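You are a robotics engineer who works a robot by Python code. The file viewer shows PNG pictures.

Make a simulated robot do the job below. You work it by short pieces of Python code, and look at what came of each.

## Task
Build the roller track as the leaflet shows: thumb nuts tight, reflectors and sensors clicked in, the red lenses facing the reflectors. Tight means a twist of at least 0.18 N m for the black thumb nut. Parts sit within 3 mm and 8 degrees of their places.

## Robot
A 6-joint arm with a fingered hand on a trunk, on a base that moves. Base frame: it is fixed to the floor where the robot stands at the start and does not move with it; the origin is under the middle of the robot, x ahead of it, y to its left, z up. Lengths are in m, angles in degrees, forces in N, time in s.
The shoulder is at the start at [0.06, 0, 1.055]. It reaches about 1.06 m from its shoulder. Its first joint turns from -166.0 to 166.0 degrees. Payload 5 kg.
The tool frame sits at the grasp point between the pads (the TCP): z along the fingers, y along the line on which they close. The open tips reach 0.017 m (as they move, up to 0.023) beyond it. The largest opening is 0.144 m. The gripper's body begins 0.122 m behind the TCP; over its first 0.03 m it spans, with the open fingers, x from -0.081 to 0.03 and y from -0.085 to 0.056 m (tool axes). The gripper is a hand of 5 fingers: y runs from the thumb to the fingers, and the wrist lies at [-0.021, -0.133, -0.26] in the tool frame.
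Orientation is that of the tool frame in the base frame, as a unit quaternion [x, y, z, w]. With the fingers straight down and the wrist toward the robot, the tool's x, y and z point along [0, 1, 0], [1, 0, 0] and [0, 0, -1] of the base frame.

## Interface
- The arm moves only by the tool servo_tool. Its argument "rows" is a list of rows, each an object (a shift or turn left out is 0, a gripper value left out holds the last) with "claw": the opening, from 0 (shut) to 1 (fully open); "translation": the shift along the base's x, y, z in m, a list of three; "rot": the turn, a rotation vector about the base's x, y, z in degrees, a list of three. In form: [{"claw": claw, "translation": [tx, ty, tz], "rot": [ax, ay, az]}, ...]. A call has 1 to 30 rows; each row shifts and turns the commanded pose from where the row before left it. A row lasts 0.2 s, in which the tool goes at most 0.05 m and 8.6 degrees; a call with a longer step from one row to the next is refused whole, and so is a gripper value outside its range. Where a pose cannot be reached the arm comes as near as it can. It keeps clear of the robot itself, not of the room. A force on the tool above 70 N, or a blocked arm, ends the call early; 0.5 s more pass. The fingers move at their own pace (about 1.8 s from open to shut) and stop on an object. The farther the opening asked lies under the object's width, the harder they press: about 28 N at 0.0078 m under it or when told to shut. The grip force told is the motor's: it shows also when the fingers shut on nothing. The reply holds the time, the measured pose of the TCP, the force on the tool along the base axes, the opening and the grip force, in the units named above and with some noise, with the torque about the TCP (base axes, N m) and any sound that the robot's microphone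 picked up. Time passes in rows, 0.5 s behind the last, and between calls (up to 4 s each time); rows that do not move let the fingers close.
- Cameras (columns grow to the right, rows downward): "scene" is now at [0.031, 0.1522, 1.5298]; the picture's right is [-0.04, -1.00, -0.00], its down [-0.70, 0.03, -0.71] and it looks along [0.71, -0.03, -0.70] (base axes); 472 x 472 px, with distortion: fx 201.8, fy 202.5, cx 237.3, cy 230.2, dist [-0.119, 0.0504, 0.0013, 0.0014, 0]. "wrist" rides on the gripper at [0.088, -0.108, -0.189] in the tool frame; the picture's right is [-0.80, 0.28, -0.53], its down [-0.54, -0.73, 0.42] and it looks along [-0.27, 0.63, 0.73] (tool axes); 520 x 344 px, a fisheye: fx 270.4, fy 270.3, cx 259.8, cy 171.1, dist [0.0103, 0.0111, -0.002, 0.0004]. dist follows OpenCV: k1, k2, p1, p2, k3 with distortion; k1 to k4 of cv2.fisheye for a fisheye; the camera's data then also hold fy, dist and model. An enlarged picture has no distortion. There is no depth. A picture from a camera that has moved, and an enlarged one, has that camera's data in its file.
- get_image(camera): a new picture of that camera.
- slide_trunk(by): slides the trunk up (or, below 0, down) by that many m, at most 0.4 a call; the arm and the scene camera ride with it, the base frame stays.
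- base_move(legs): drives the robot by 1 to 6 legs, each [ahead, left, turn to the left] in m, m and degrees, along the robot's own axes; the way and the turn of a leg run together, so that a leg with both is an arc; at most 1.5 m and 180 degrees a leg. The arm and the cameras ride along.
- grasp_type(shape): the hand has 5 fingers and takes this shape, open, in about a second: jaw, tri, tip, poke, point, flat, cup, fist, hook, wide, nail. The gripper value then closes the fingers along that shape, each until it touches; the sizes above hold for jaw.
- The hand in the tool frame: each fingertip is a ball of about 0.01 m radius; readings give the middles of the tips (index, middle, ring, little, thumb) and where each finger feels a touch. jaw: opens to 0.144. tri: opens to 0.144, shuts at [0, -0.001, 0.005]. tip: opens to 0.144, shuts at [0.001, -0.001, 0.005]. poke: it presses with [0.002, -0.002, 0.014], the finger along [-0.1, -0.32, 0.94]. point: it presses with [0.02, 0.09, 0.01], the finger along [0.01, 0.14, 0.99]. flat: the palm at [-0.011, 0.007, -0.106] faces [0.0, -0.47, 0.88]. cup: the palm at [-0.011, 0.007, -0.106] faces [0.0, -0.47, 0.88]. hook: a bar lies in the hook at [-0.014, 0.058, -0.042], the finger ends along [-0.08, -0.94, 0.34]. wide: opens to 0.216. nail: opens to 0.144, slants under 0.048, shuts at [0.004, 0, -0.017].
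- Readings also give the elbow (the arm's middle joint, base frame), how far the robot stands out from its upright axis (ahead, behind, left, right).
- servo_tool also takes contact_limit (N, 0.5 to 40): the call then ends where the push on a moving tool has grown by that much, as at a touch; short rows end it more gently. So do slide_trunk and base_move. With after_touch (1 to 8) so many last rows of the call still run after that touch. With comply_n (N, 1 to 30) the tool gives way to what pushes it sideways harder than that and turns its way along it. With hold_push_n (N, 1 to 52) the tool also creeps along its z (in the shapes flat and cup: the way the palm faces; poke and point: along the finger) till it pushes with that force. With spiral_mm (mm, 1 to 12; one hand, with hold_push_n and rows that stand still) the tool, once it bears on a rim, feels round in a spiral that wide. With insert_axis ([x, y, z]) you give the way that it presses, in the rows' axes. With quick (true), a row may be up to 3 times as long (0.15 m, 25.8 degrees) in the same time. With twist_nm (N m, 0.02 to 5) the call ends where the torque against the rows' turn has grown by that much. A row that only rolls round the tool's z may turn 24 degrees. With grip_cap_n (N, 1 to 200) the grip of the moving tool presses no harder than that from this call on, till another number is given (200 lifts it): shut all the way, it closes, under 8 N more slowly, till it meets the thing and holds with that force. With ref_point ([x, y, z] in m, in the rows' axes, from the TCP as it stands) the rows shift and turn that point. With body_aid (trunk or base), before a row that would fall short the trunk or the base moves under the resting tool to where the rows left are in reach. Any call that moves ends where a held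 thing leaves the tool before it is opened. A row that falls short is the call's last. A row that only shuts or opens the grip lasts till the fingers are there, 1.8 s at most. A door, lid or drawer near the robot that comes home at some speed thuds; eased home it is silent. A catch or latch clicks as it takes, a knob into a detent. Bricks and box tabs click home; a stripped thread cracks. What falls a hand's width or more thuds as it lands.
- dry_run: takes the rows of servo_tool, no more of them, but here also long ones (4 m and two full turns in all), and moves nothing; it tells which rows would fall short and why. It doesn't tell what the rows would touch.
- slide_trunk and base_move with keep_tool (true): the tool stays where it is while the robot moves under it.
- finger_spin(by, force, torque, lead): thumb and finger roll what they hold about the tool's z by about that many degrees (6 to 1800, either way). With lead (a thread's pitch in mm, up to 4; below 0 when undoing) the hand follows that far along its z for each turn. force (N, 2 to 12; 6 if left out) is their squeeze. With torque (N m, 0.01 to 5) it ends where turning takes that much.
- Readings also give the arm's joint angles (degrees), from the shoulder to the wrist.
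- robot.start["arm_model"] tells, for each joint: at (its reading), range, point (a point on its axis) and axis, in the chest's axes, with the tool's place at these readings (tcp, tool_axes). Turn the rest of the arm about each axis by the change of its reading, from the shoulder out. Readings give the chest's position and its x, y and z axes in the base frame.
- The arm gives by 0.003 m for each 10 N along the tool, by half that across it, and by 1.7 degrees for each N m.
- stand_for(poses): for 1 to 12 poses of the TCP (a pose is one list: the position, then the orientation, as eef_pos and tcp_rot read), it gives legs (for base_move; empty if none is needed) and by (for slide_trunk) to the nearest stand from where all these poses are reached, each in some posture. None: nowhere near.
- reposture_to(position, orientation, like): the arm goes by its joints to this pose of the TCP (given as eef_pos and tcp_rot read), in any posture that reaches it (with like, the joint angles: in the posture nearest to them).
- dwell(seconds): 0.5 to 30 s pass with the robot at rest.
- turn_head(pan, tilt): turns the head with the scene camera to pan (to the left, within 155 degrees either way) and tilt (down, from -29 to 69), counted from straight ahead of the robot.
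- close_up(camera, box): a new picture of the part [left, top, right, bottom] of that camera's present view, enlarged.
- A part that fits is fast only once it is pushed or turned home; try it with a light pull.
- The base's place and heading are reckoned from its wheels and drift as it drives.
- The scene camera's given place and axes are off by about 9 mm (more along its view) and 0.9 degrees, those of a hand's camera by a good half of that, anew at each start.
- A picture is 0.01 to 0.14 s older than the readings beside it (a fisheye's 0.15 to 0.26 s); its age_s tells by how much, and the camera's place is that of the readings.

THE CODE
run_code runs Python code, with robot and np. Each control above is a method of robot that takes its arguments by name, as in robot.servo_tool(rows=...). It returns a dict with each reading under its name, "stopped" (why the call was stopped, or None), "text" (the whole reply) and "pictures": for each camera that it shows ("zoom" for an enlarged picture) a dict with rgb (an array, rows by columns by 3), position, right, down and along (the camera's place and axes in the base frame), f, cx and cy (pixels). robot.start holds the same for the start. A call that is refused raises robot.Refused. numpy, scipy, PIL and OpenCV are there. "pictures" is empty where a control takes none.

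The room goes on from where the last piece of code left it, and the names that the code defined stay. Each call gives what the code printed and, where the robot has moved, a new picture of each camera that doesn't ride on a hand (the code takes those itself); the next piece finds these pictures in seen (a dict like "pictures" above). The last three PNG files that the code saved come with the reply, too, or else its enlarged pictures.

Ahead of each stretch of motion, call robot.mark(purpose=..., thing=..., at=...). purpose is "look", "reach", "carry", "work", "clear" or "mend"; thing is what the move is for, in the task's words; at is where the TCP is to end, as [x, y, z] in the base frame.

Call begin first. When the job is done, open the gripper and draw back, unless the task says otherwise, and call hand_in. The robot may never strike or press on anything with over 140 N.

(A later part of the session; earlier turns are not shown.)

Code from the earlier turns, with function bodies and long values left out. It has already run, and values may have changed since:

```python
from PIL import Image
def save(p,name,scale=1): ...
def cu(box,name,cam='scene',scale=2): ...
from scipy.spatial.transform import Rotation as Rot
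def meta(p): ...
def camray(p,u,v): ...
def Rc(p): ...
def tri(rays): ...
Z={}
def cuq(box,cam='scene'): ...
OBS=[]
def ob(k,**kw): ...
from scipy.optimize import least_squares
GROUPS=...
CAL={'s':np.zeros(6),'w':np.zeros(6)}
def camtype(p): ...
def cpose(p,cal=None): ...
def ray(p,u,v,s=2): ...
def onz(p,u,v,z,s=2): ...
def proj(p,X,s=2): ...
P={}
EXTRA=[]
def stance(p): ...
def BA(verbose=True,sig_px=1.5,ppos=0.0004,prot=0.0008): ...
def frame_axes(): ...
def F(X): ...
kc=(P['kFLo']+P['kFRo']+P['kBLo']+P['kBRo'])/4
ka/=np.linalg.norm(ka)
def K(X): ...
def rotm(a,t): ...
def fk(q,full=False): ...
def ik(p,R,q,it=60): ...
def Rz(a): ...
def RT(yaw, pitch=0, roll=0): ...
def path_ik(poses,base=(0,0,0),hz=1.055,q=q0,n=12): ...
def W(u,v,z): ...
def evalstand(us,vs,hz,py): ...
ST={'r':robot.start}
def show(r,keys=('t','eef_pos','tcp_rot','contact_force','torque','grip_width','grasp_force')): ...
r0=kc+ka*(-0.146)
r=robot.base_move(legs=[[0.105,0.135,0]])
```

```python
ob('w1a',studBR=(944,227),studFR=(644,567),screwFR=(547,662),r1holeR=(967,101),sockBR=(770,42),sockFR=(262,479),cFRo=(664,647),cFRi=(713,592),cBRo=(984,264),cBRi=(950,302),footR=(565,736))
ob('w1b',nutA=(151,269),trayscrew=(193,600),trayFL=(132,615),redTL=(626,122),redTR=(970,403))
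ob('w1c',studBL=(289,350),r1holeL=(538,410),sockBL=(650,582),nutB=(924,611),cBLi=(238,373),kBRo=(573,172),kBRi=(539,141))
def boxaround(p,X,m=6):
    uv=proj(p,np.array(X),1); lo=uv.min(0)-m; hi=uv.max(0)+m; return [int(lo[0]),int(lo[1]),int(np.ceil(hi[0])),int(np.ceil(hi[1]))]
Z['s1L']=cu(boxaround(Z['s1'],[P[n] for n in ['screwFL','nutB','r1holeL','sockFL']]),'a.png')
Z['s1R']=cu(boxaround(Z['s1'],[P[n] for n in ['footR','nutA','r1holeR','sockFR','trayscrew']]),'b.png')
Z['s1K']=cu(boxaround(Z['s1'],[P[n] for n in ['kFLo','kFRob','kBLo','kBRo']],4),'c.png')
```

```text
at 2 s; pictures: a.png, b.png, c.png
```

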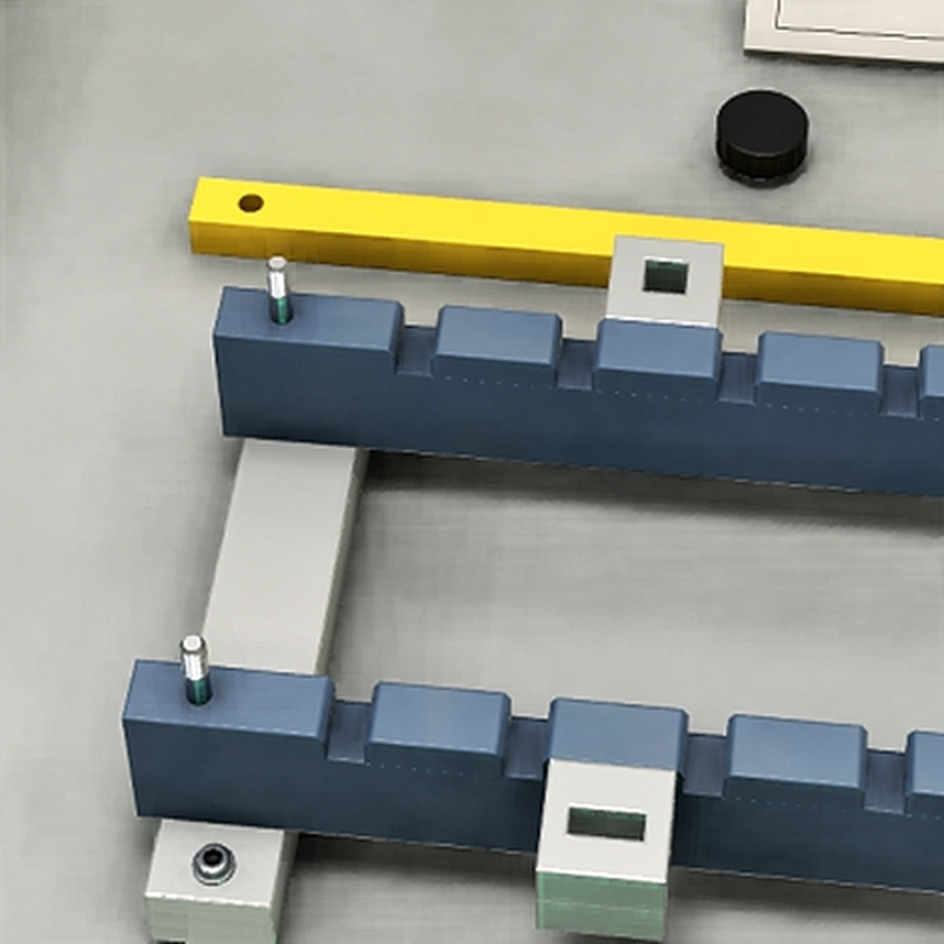

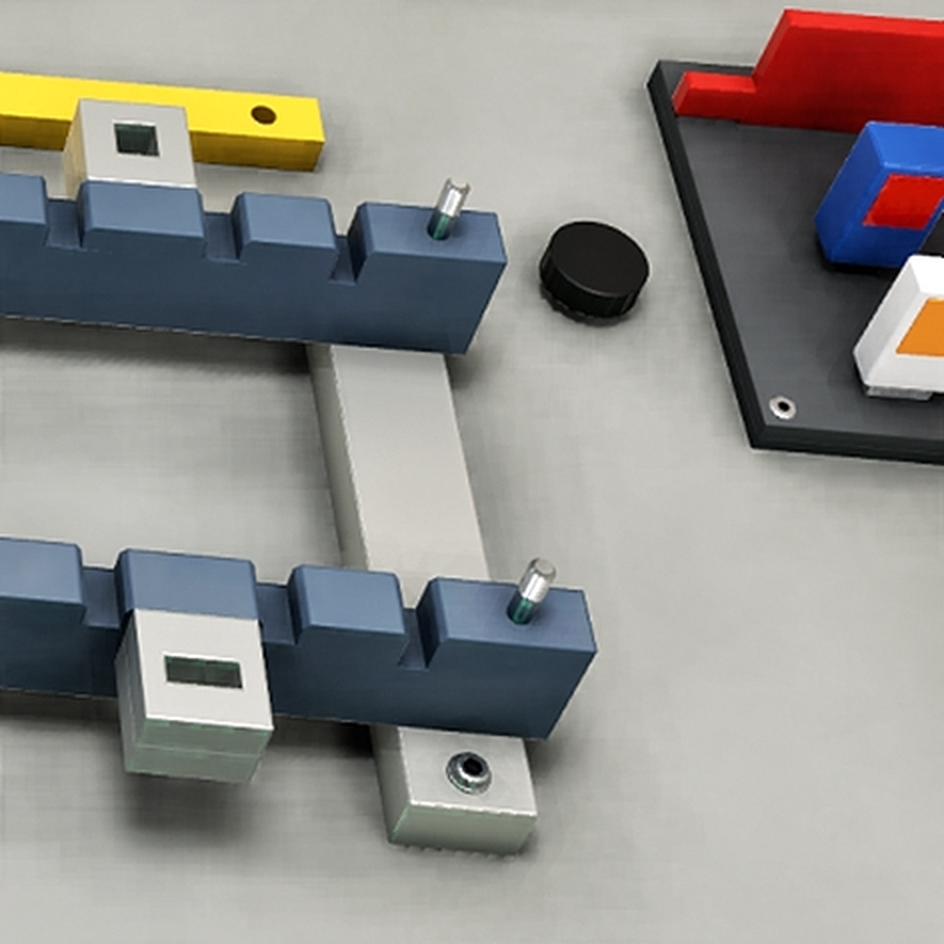

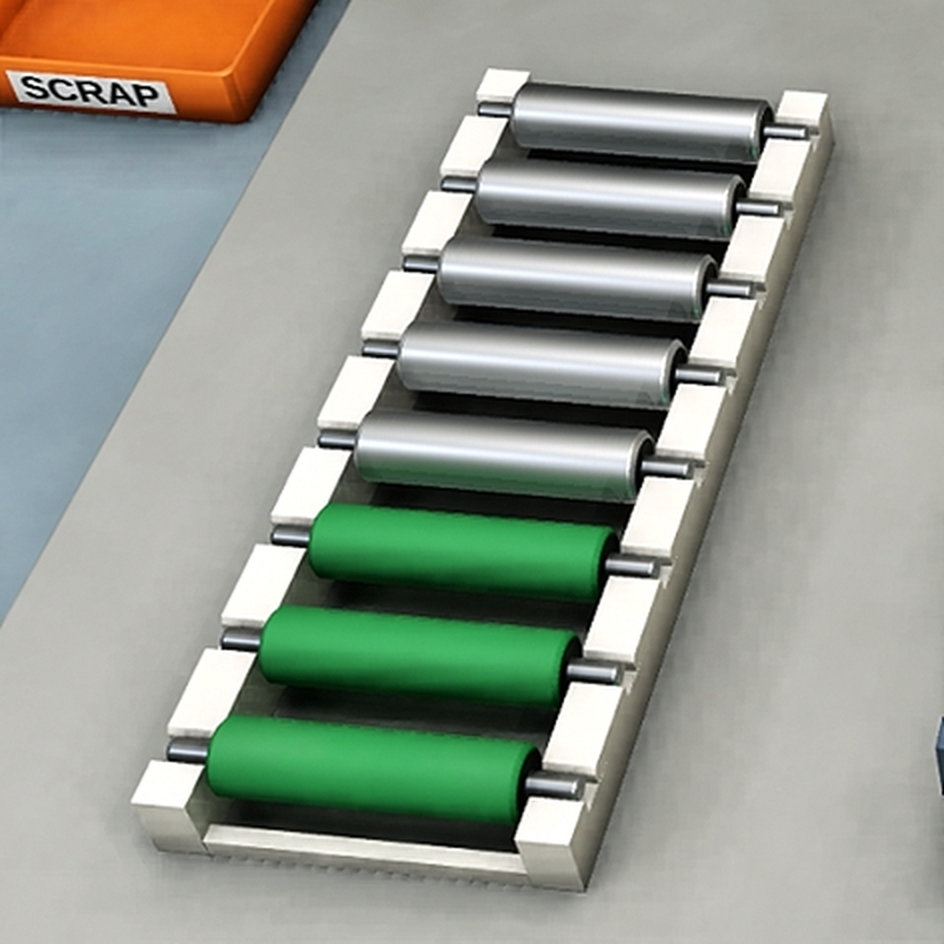

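```python
ob('s1L',studBL=(277,262),studFL=(193,642),screwFL=(212,856),r1holeL=(251,203),sockBL=(666,276),sockFL=(606,824),nutB=(762,121),cBLi=(214,333),cBLo=(224,286))
ob('s1R',studBR=(459,183),studFR=(543,566),screwFR=(472,766),r1holeR=(264,115),sockBR=(136,139),sockFR=(203,671),nutA=(596,256),cFRo=(597,652),cFRi=(583,590),cBRo=(498,213),cBRi=(507,262),footR=(523,854),trayscrew=(783,406),trayFL=(757,426),redTL=(786,9))
ob('s1K',kFLo=(131,803),kFLi=(186,807),kFRi=(514,840),kFRo=(570,846),kFRob=(585,891),kBLo=(487,68),kBRo=(828,93),kBRi=(785,90))
EP={'cur':1,0:np.zeros(3),1:np.zeros(3)}
for k,p in Z.items(): p['ep']=0 if k[1]=='0' else 1
PIV=np.array([0.6,0.15,0])
def cpose(p,cal=None):
    c=(cal or CAL)[camtype(p)]; R=Rc(p)
    o=np.array(p['position'],float)+R@c[3:]; R2=R@Rot.from_rotvec(c[:3]).as_matrix()
    if 'adj' in p: 
        a=p['adj']; o=o+a[3:]; R2=Rot.from_rotvec(a[:3]).as_matrix()@R2
    e=EP[p.get('ep',EP['cur'])]; Q=Rz(np.degrees(e[2])); o=Q@(o-PIV)+PIV+[e[0],e[1],0]
    return o,Q@R2
def stance(p): return (camtype(p),)+tuple(np.round(np.r_[p['position'],p['along']],4))
def BA(verbose=True,sig_px=1.2,ppos=0.0004,prot=0.0008):
    names=sorted(set(o[0] for o in OBS)); gi={n:g for g,l in GROUPS.items() for n in l}
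    names=[n for n in names if n in gi or len(set(stance(Z[o[1]]) for o in OBS if o[0]==n))>1]
    obs=[o for o in OBS if o[0] in names]
    sts=sorted(set(stance(Z[o[1]]) for o in obs)); si={s:i for i,s in enumerate(sts)}
    ni={n:i for i,n in enumerate(names)}
    X0=[]
    for n in names:
        if n in P: X0.append(P[n]); continue
        oo=[o for o in obs if o[0]==n]
        if len(set(stance(Z[o[1]]) for o in oo))>1: X0.append(tri([ray(Z[o[1]],o[2],o[3]) for o in oo])[0])
        else: X0.append(onz(Z[oo[0][1]],oo[0][2],oo[0][3],0.85))
    ns=len(sts); ne=EP['cur']
    rep={stance(Z[o[1]]):Z[o[1]] for o in obs}
    x0=np.r_[CAL['s'],CAL['w'],np.ravel([rep[s].get('adj',np.zeros(6)) for s in sts]),np.ravel([EP[i] for i in range(ne)]),np.ravel(X0)]
    oi=np.array([ni[o[0]] for o in obs]); os_=np.array([si[stance(Z[o[1]])] for o in obs])
    xy=np.array([camray(Z[o[1]],(o[2]+.5)/2-.5,(o[3]+.5)/2-.5) for o in obs]); 
    dn=xy/np.linalg.norm(xy,axis=1)[:,None]
    ff=np.array([min(Z[o[1]]['f'],1700)*2 for o in obs])
    R0=np.array([Rc(rep[s]) for s in sts]); O0=np.array([rep[s]['position'] for s in sts]); isw=np.array([s[0]=='w' for s in sts]); ep=np.array([rep[s].get('ep',ne) for s in sts])
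    i1=12+6*ns; i2=i1+3*ne
    def f(x,split=False):
        c=np.where(isw[:,None],x[6:12],x[:6]); a=x[12:i1].reshape(-1,6); E=np.r_[x[i1:i2],0,0,0].reshape(-1,3); X=x[i2:].reshape(-1,3)
        O=O0+np.einsum('nij,nj->ni',R0,c[:,3:])+a[:,3:]
        R=Rot.from_rotvec(a[:,:3]).as_matrix()@R0@Rot.from_rotvec(c[:,:3]).as_matrix()
        Q=Rot.from_rotvec(np.outer(E[ep,2],[0,0,1])).as_matrix(); O=np.einsum('nij,nj->ni',Q,O-PIV)+PIV+np.c_[E[ep,:2],np.zeros(ns)]; R=Q@R
        Xc=np.einsum('ni,nij->nj',X[oi]-O[os_],R[os_])
        e=(Xc[:,:2]/Xc[:,2:]-xy[:,:2])*ff[:,None]/sig_px*dn[:,2:]
        if split: return e*sig_px
        res=[e.ravel(),x[:3]/0.010,x[3:6]/np.array([.005,.005,.009]),x[6:9]/0.006,x[9:12]/np.array([.003,.003,.005]),(a[:,:3]/prot).ravel(),(a[:,3:]/ppos).ravel(),(np.diff(E,axis=0)/np.array([.005,.005,.008])).ravel()]
        for g,l in GROUPS.items():
            zz=np.array([X[ni[n],2] for n in l if n in ni])
            if len(zz)>1: res.append((zz-zz.mean())/0.0002)
        for fn in EXTRA: res.append(np.atleast_1d(fn(lambda n:X[ni[n]],x[6:12])))
        return np.concatenate(res)
    s=least_squares(f,x0,loss='soft_l1',f_scale=2.0,x_scale=0.001,max_nfev=40)
    x=s.x; CAL['s']=x[:6].copy(); CAL['w']=x[6:12].copy()
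    for n in names: P[n]=x[i2:].reshape(-1,3)[ni[n]].copy()
    for i in range(ne): EP[i]=x[i1+3*i:i1+3*i+3].copy()
    A=x[12:i1].reshape(-1,6)
    for k,p in Z.items():
        if stance(p) in si: p['adj']=A[si[stance(p)]].copy()
    C=np.linalg.pinv(s.jac.T@s.jac); sd=np.sqrt(np.diag(C))
    e=f(x,True)
    print('rms px',np.sqrt((e**2).mean()),'EP',[EP[i]*[1000,1000,57.3] for i in range(ne)])
    for k in 'sw': print(k,np.degrees(CAL[k][:3]),CAL[k][3:]*1000)
    print('sd w',np.degrees(sd[6:9]),sd[9:12]*1000)
    for o,ee in zip(obs,e):
        if np.linalg.norm(ee)>3.5: print('  big',o,ee)
    if verbose:
        for n in names:
            if verbose is True or n in verbose: print(n,P[n],np.round(sd[i2:].reshape(-1,3)[ni[n]]*1000,1))
        for s_,a in zip(sts,A): print('adj',[k for k,p in Z.items() if stance(p)==s_][0],np.round(np.degrees(a[:3]),3),np.round(a[3:]*1000,2))
KEY=['studBL','studBR','studFL','studFR','cFRo','footR','kFLo','kFRo','kBLo','kBRo']
BA(KEY)
```

```text
rms px 0.8046260207435071 EP [array([-6.236 , -6.3247,  0.2503])]
s [ 0.5584 -0.1931 -0.1698] [ 6.7003 -1.4868 -1.2614]
w [-0.0948 -0.1072  0.3086] [-2.0355 -0.7654 -1.0217]
sd w [0.1851 0.1674 0.2269] [2.9671 2.7227 4.7811]
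  big ('trayFL', 'w0b', 160, 411) [-5.3583 -0.9207]
cFRo [ 0.5044 -0.0469  0.8907] [4.3 3.4 8.2]
footR [ 0.4846 -0.0399  0.8304] [4.2 3.4 9. ]
kBLo [0.9    0.5603 0.8556] [9.8 9.5 8.7]
kBRo [0.8817 0.4267 0.8556] [9.3 7.5 8.7]
kFLo [0.5725 0.6054 0.8556] [5.7 9.8 8.7]
kFRo [0.5542 0.4724 0.8556] [5.2 7.7 8.7]
studBL [0.6818 0.3288 0.911 ] [6.4 5.8 7.9]
studBR [ 0.6292 -0.048   0.9109] [5.6 3.6 7.9]
studFL [0.5675 0.3448 0.911 ] [5.1 5.9 7.9]
studFR [ 0.5149 -0.0319  0.9109] [4.4 3.3 7.9]
adj s0R [ 0.041 -0.023  0.072] [0.32 0.36 0.04]
adj s1 [-0.041  0.019 -0.069] [-0.32 -0.41 -0.03]
adj w0a [ 0.049 -0.008 -0.009] [-0.37 -0.4   0.22]
adj w1 [-0.043  0.009  0.005] [ 0.36  0.46 -0.23]
at 2 s; pictures: none, as the robot has not moved
```

```python
def pose(r=None):
    r=r or ST['r']; return np.array(r['eef_pos'],float),Rot.from_quat(r['tcp_rot']).as_matrix()
def yawof(R): return np.degrees(np.arctan2(R[1,1],R[0,1]))
def mkrows(wps,start=None,v=0.04,w=7.5,blend=0.04,claw=None,ease=2.0):
    p0,R0=start or pose()
    ps=[p0]+[np.array(p,float) for p,R in wps]; Rs=[R0]
    for p,R in wps: Rs.append(Rs[-1] if R is None else R)
    rv=[Rot.from_matrix(R@R0.T).as_rotvec() for R in Rs]
    N=np.array([np.r_[p,r] for p,r in zip(ps,rv)])
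    pts=[N[0]]
    for i in range(1,len(N)-1):
        l0=np.linalg.norm(N[i,:3]-N[i-1,:3]);l1=np.linalg.norm(N[i+1,:3]-N[i,:3])
        b=blend[i-1] if np.ndim(blend) else blend
        a=N[i]+(N[i-1]-N[i])*min(0.5,b/max(l0,1e-6)); cc=N[i]+(N[i+1]-N[i])*min(0.5,b/max(l1,1e-6))
        for t in np.linspace(0,1,15): pts.append((1-t)**2*a+2*t*(1-t)*N[i]+t*t*cc)
    pts.append(N[-1]); pts=np.array(pts); d=np.diff(pts,axis=0)
    cost=np.maximum(np.linalg.norm(d[:,:3],axis=1)/v,np.degrees(np.linalg.norm(d[:,3:],axis=1))/w)+1e-9
    S=np.r_[0,np.cumsum(cost)]; n=max(1,int(np.ceil(S[-1])))
    while True:
        sp=np.minimum(1,np.minimum(np.arange(n)+1,n-np.arange(n))/(ease+1))
        if sp.sum()>=S[-1]: break
        n+=1
    ss=np.r_[0,np.cumsum(sp)]/sp.sum()*S[-1]
    Q=np.array([np.interp(ss,S,pts[:,j]) for j in range(6)]).T
    rows=[]
    for i in range(n):
        dR=Rot.from_rotvec(Q[i+1,3:])*Rot.from_rotvec(Q[i,3:]).inv()
        row={'translation':[float(x) for x in Q[i+1,:3]-Q[i,:3]],'rot':[float(x) for x in np.degrees(dR.as_rotvec())]}
        if claw is not None and i==0: row['claw']=float(claw)
        rows.append(row)
    return rows
def run(rows,**kw):
    while rows:
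        r=robot.servo_tool(rows=rows[:30],**kw); rows=rows[30:]; ST['r']=r
        if r['stopped']: break
    p,R=pose(r)
    extra=[l for l in r['text'].split('\n') if not any(l.startswith(k) for k in ['t:','eef_pos','tcp_rot','contact_force','torque:','grip_width','grasp_force','shape','fingertips','joint angles','elbow','trunk travel','robot x','stands out','chest','head pan'])]
    print('t',r['t'],'p',p,'yaw %.2f'%yawof(R),'zax',R[:2,2],'F',r['contact_force'],'T',r['torque'],'w',r['grip_width'],'g',r['grasp_force'],extra)
    return r
def go(wps,claw=None,v=0.04,w=7.5,blend=0.04,ease=2.0,start=None,**kw):
    return run(mkrows(wps,start=start,v=v,w=w,blend=blend,claw=claw,ease=ease),**kw)
def snap(key,cam='wrist'):
    p=robot.get_image(camera=cam)['pictures'][cam]; p['ep']=EP['cur']; p['rd']={k:v for k,v in ST['r'].items() if k not in('pictures',)}; Z[key]=p; return p
def zoom(key,base,pts,name=None,m=6,box=None):
    cam='wrist' if camtype(Z[base])=='w' else 'scene'
    box=box or boxaround(Z[base],[P[n] if isinstance(n,str) else n for n in pts],m)
    H,Wd=Z[base]['rgb'].shape[:2]; box=[max(0,box[0]),max(0,box[1]),min(Wd,box[2]),min(H,box[3])]
    z=cuq(box,cam); z['ep']=EP['cur']; z['rd']=Z[base].get('rd'); Z[key]=z
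    if 'adj' in Z[base]: z['adj']=Z[base]['adj']
    if name: save(z,name,2)
    return z
r=robot.slide_trunk(by=-0.11); show(r); print(r['chest position'])
c,fu,fv=frame_axes()
rows=mkrows([(np.array([0.60,0.17,0.985]),RT(-8))],claw=0.45)
print(robot.dry_run(rows=rows)['text'])
r=run(rows); print(r['fingertips'],r['joint angles'],r['chest position'])
snap('w2'); snap('s2','scene'); save(Z['w2'],'a.png',2)
```

```text
t 4.3 | eef_pos [0.5537, -0.1219, 0.9789] | tcp_rot [0.706, 0.708, 0.0, -0.001] | contact_force [-0.1, 0.4, 0.0] | torque [0.02, -0.01, -0.01] | grip_width 0.1427 | grasp_force 0.1 
[0.105, 0.1334, 0.9441]
every row is in reach
fingertips at the last pose, as now bent (base frame): [[0.683, 0.171, 0.979], [0.679, 0.145, 0.978], [0.584, 0.137, 1.062], [0.581, 0.12, 1.071], [0.518, 0.181, 0.981]]
t 6.8 p [0.6011 0.1707 0.9829] yaw -7.87 zax [-0.0019 -0.007 ] F [-0.5, -0.4, 0.2] T [0.0, -0.02, 0.01] w 0.0646 g 0.1 ["joints allow a turn about the tool's z of: [150.0, -120.0]"]
[[0.012, 0.0422, 0.0061], [-0.0121, 0.0427, 0.0042], [-0.0346, -0.0108, -0.0779], [-0.0519, -0.0112, -0.0874], [0.0003, -0.0436, 0.0039]] [-6.5, -23.7, 0.0, 124.7, -26.8, 51.0, 7.8] [0.1049, 0.1339, 0.9441]
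at 7 s; pictures: scene, a.png
```

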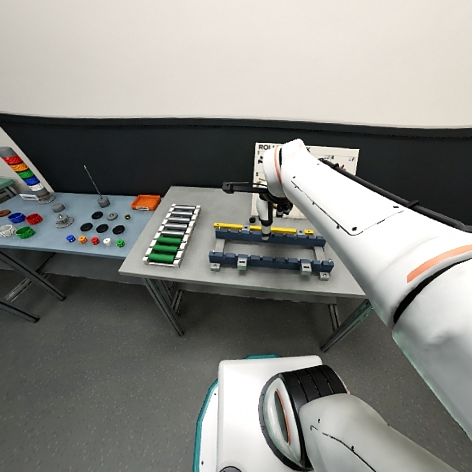

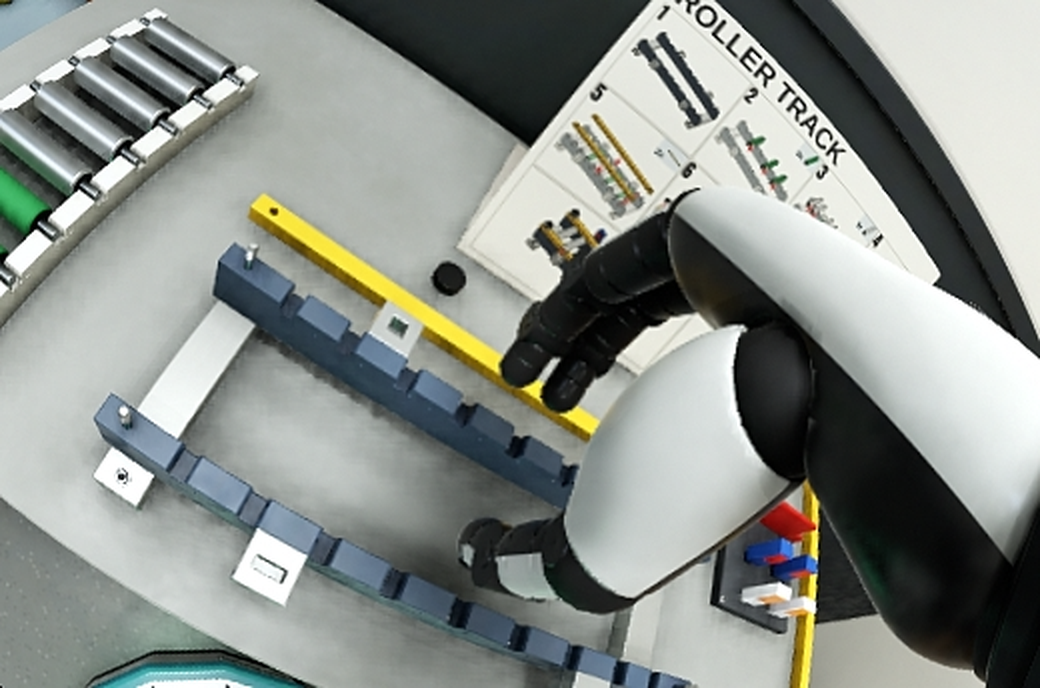

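```python
zoom('w2a','w2',None,'a.png',box=[40,185,170,310]); zoom('w2b','w2',None,'b.png',box=[100,90,240,200]); zoom('w2c','w2',None,'c.png',box=[0,0,135,150])
zoom('w2d','w2',None,box=[220,160,300,310]); zoom('w2e','w2',None,box=[260,260,420,344])
print(meta(Z['w2'])['position'])
```

```text
[0.5068 0.2726 1.1717]
at 7 s; pictures: a.png, b.png, c.png
```

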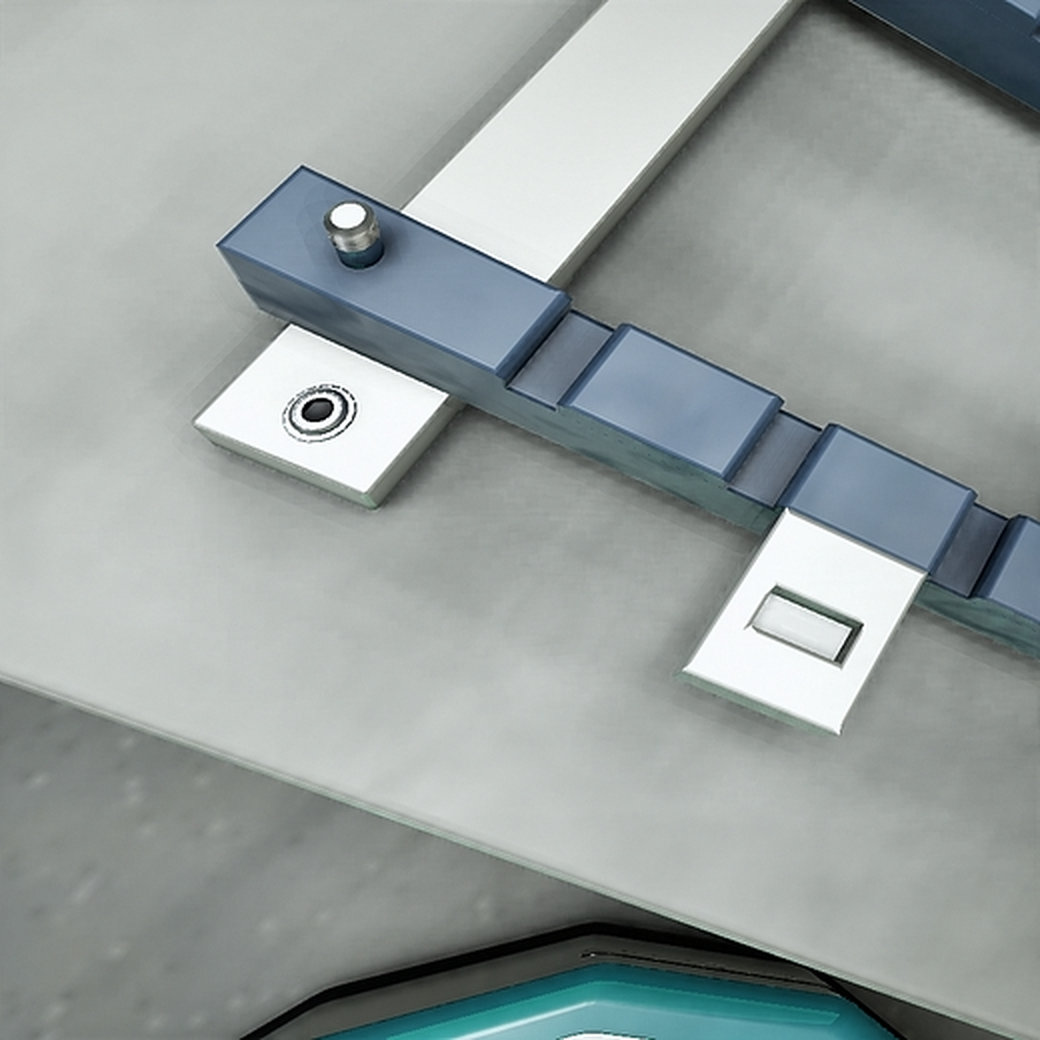

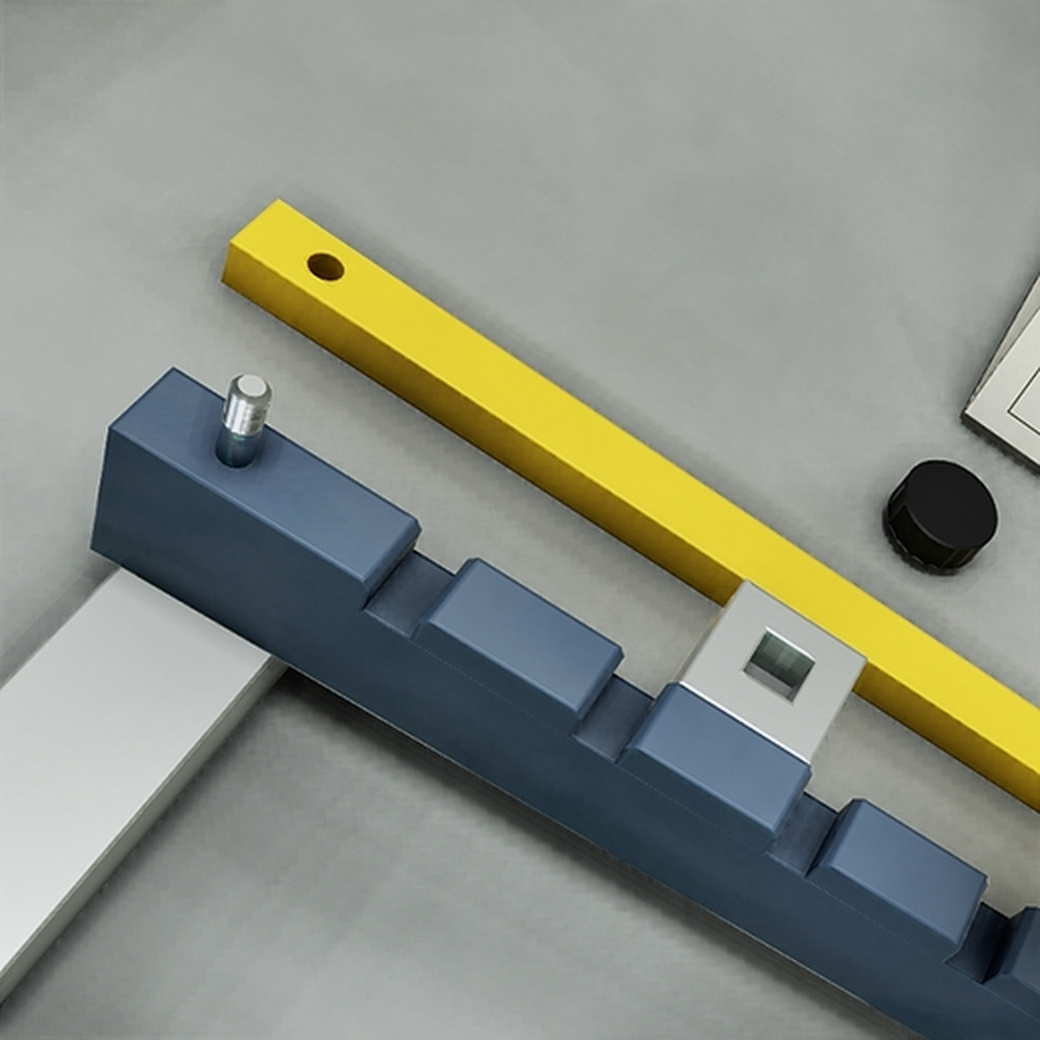

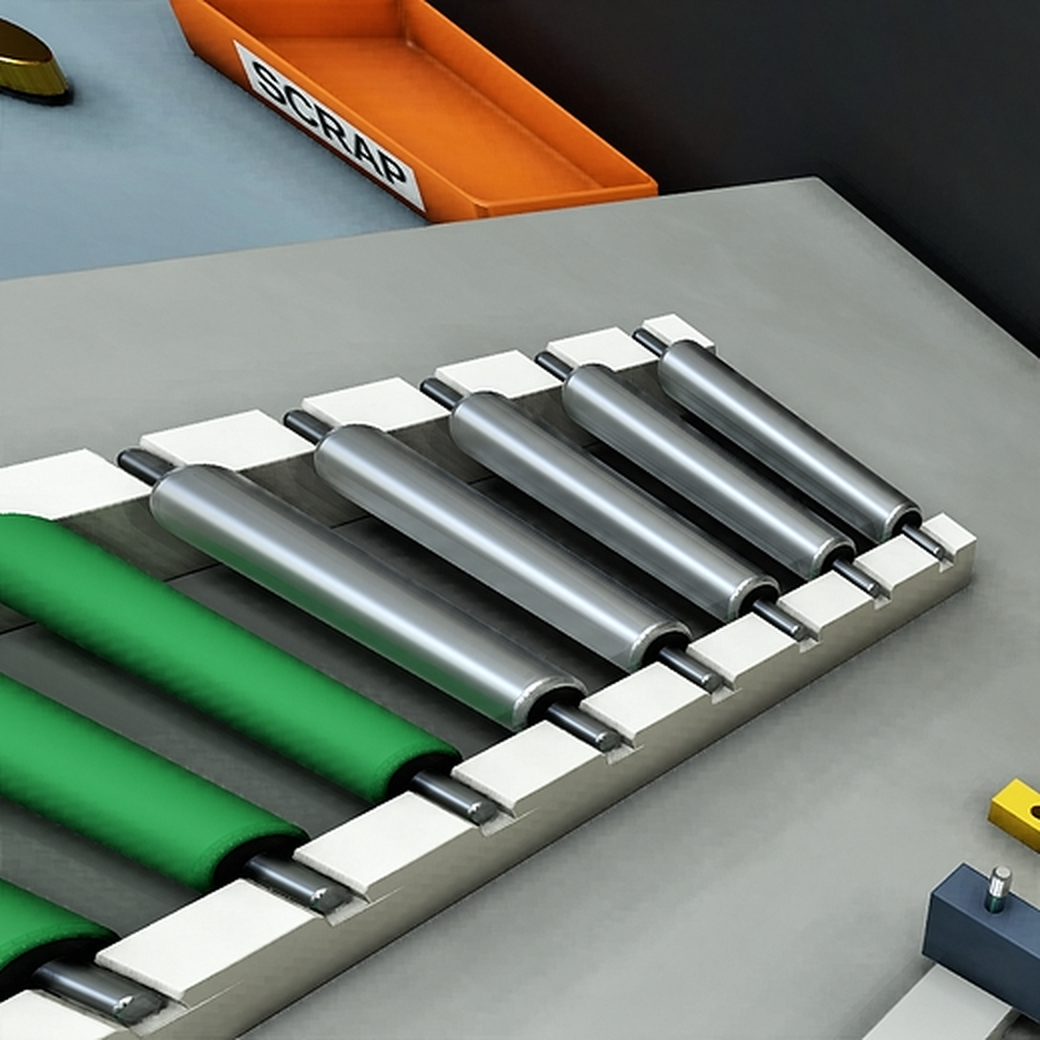

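```python
ob('w2a',studFL=(347,215),screwFL=(316,410),sockFL=(805,625),cFLo=(217,246),cFLi=(302,166))
ob('w2b',studBL=(252,386),r1holeL=(326,267),sockBL=(780,665),nutB=(949,507),cBLi=(108,430),cBLo=(174,368))
ob('w2c',kBLo=(672,314),kBRo=(976,538),kBRi=(943,513),studBL=(1002,872),cBLi=(931,892),cBLo=(963,863))
ob('s1L',cFLo=(123,717),cFLi=(136,660)); ob('s0L',cFLo=(81,585),cFLi=(99,538))
GROUPS['top']+=['cFLo','cFLi']
BA(KEY)
from PIL import ImageDraw
def draw(p,name,pts=(),lines=(),circ=(),s=2,col=(255,0,255)):
    im=Image.fromarray(np.asarray(p['rgb']).astype('uint8')); im=im.resize((im.width*s,im.height*s),Image.LANCZOS); d=ImageDraw.Draw(im)
    for X in pts:
        u,v=proj(p,np.array(P[X] if isinstance(X,str) else X,float),s); d.line([u-6,v,u+6,v],fill=col); d.line([u,v-6,u,v+6],fill=col)
    for L in lines:
        uv=proj(p,np.array(L,float),s); d.line([tuple(x) for x in uv],fill=col)
    o,R=cpose(p)
    for X,rad in circ:
        a=(X-o); D=np.linalg.norm(a); a/=D; e1=np.cross(a,[0,0,1.]); e1/=np.linalg.norm(e1); e2=np.cross(a,e1)
        L=[X+rad*(np.cos(t)*e1+np.sin(t)*e2) for t in np.linspace(0,2*np.pi,40)]; uv=proj(p,np.array(L),s); d.line([tuple(x) for x in uv],fill=(255,255,0))
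    im.save(name); return im
def tips(r=None):
    r=r or ST['r']; p,R=pose(r); return p+np.array(r['fingertips'])@R.T
draw(Z['w2d'],'a.png',circ=[(t,0.01) for t in tips()[[0,1,4]]])
save(Z['w2e'],'b.png',2)
zoom('s2h','s2',list(tips())+[pose()[0]+[0,0,0.1]],m=10); draw(Z['s2h'],'c.png',circ=[(t,0.01) for t in tips()[[0,1,4]]])
```

```text
rms px 0.8188058011766879 EP [array([-4.5055, -2.667 ,  0.2436])]
s [ 0.6246 -0.0127  0.103 ] [11.6404 -3.3009  6.4144]
w [-0.2338  0.0658  0.5817] [-2.2148 -0.3316 -2.6286]
sd w [0.1292 0.1064 0.1123] [2.9707 2.6528 4.439 ]
  big ('trayFL', 'w0b', 160, 411) [-5.3107 -0.918 ]
cFRo [ 0.5023 -0.0465  0.9002] [3.5 3.1 3.7]
footR [ 0.483  -0.0395  0.8412] [3.5 3.1 3.7]
kBLo [0.8939 0.5462 0.8663] [3.3 3.4 3.8]
kBRo [0.8751 0.4154 0.8663] [3.3 3.2 3.8]
kFLo [0.5729 0.592  0.8663] [3.5 3.6 3.8]
kFRo [0.5541 0.4617 0.8663] [3.4 3.4 3.8]
studBL [0.6785 0.3204 0.9203] [3.2 3.1 3.7]
studBR [ 0.6244 -0.0483  0.9202] [3.4 2.9 3.7]
studFL [0.5665 0.3367 0.9202] [3.3 3.2 3.7]
studFR [ 0.5126 -0.0319  0.9201] [3.4 3.  3.7]
adj s0R [ 0.036 -0.015  0.071] [ 0.31  0.34 -0.05]
adj s1 [-0.036  0.011 -0.071] [-0.29 -0.4   0.05]
adj w0a [ 0.07  -0.017 -0.011] [-0.35 -0.36  0.3 ]
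adj w1 [-0.023 -0.014  0.   ] [0.48 0.48 0.  ]
adj w2 [-0.027  0.038  0.002] [-0.11 -0.03 -0.31]
at 7 s; pictures: a.png, b.png, c.png
```

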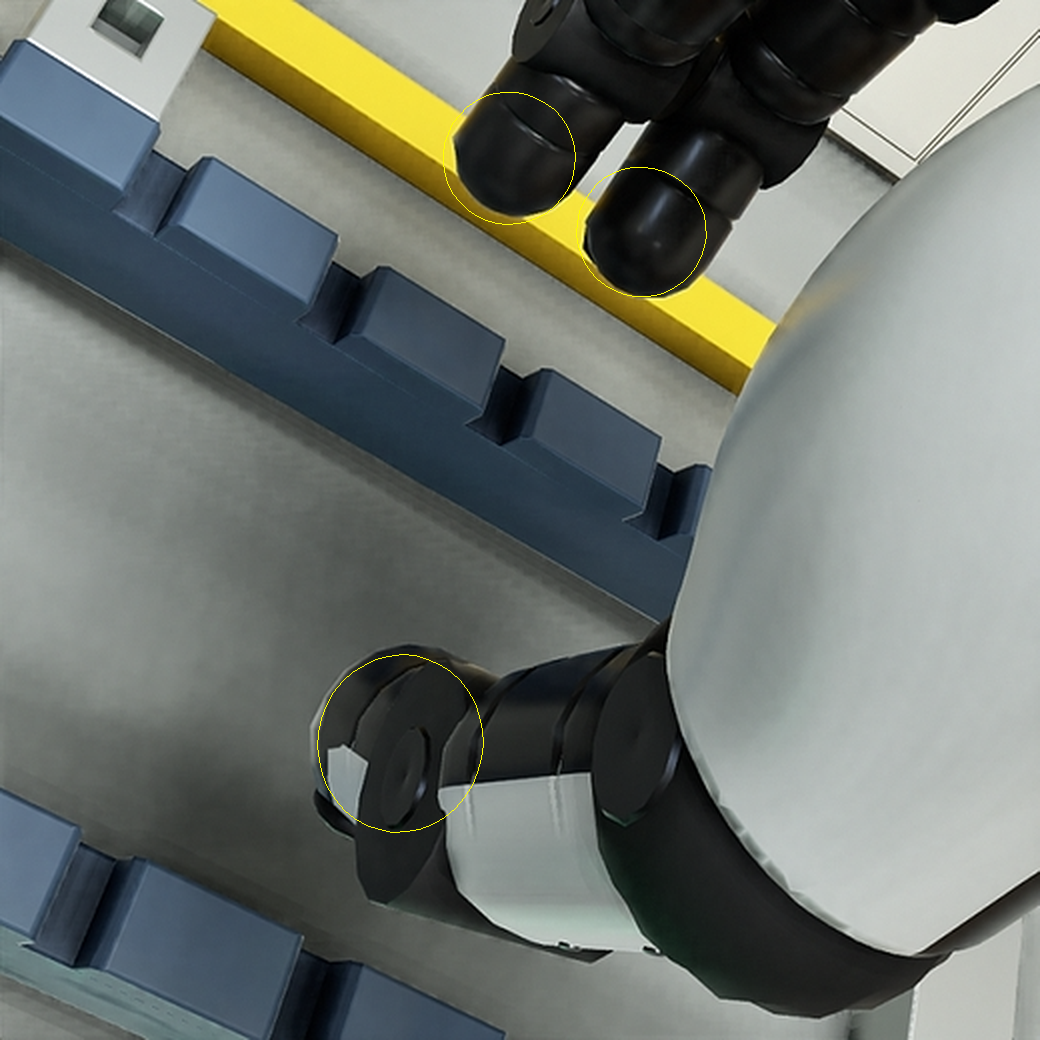

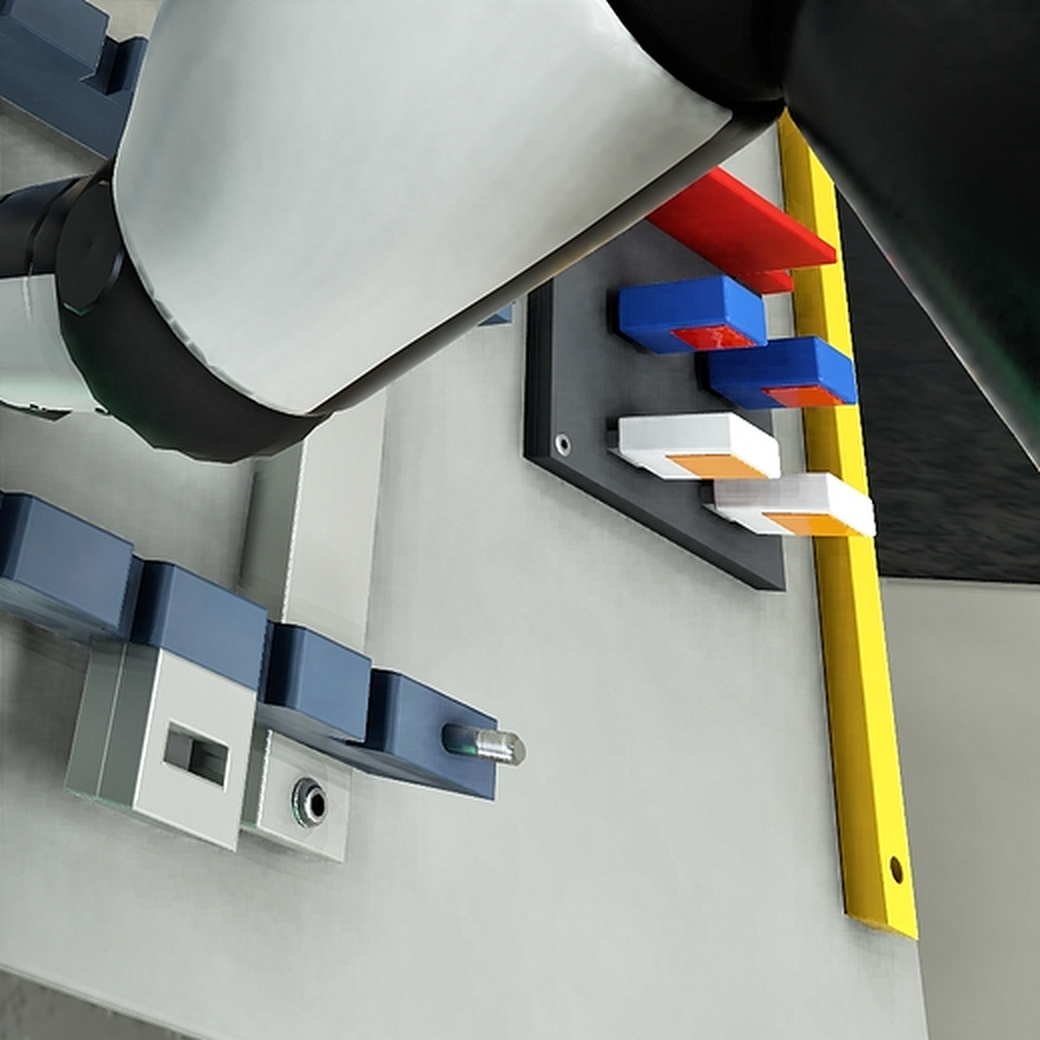

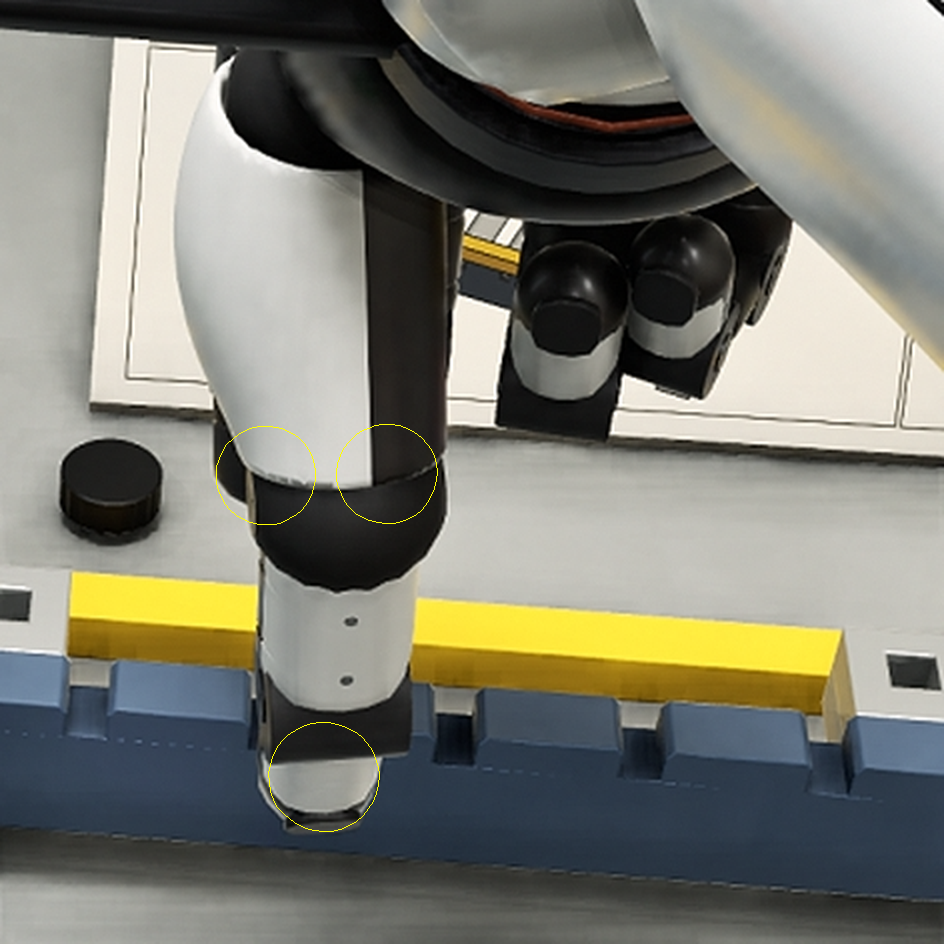

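```python
ob('w2e',studFR=(518,749),screwFR=(317,803),sockFR=(196,753),cFRo=(494,799),cFRi=(496,719),trayscrew=(563,442),r2holeN=(897,869))
zoom('s2L','s2',['screwFL','nutB','r1holeL','sockFL'],'a.png'); zoom('s2R','s2',['footR','r1holeR','sockFR','nutA'],'b.png'); zoom('s2K','s2',['kFLo','kFRob','kBLo','kBRo'],'c.png',m=4)
```

```text
at 7 s; pictures: a.png, b.png, c.png
```

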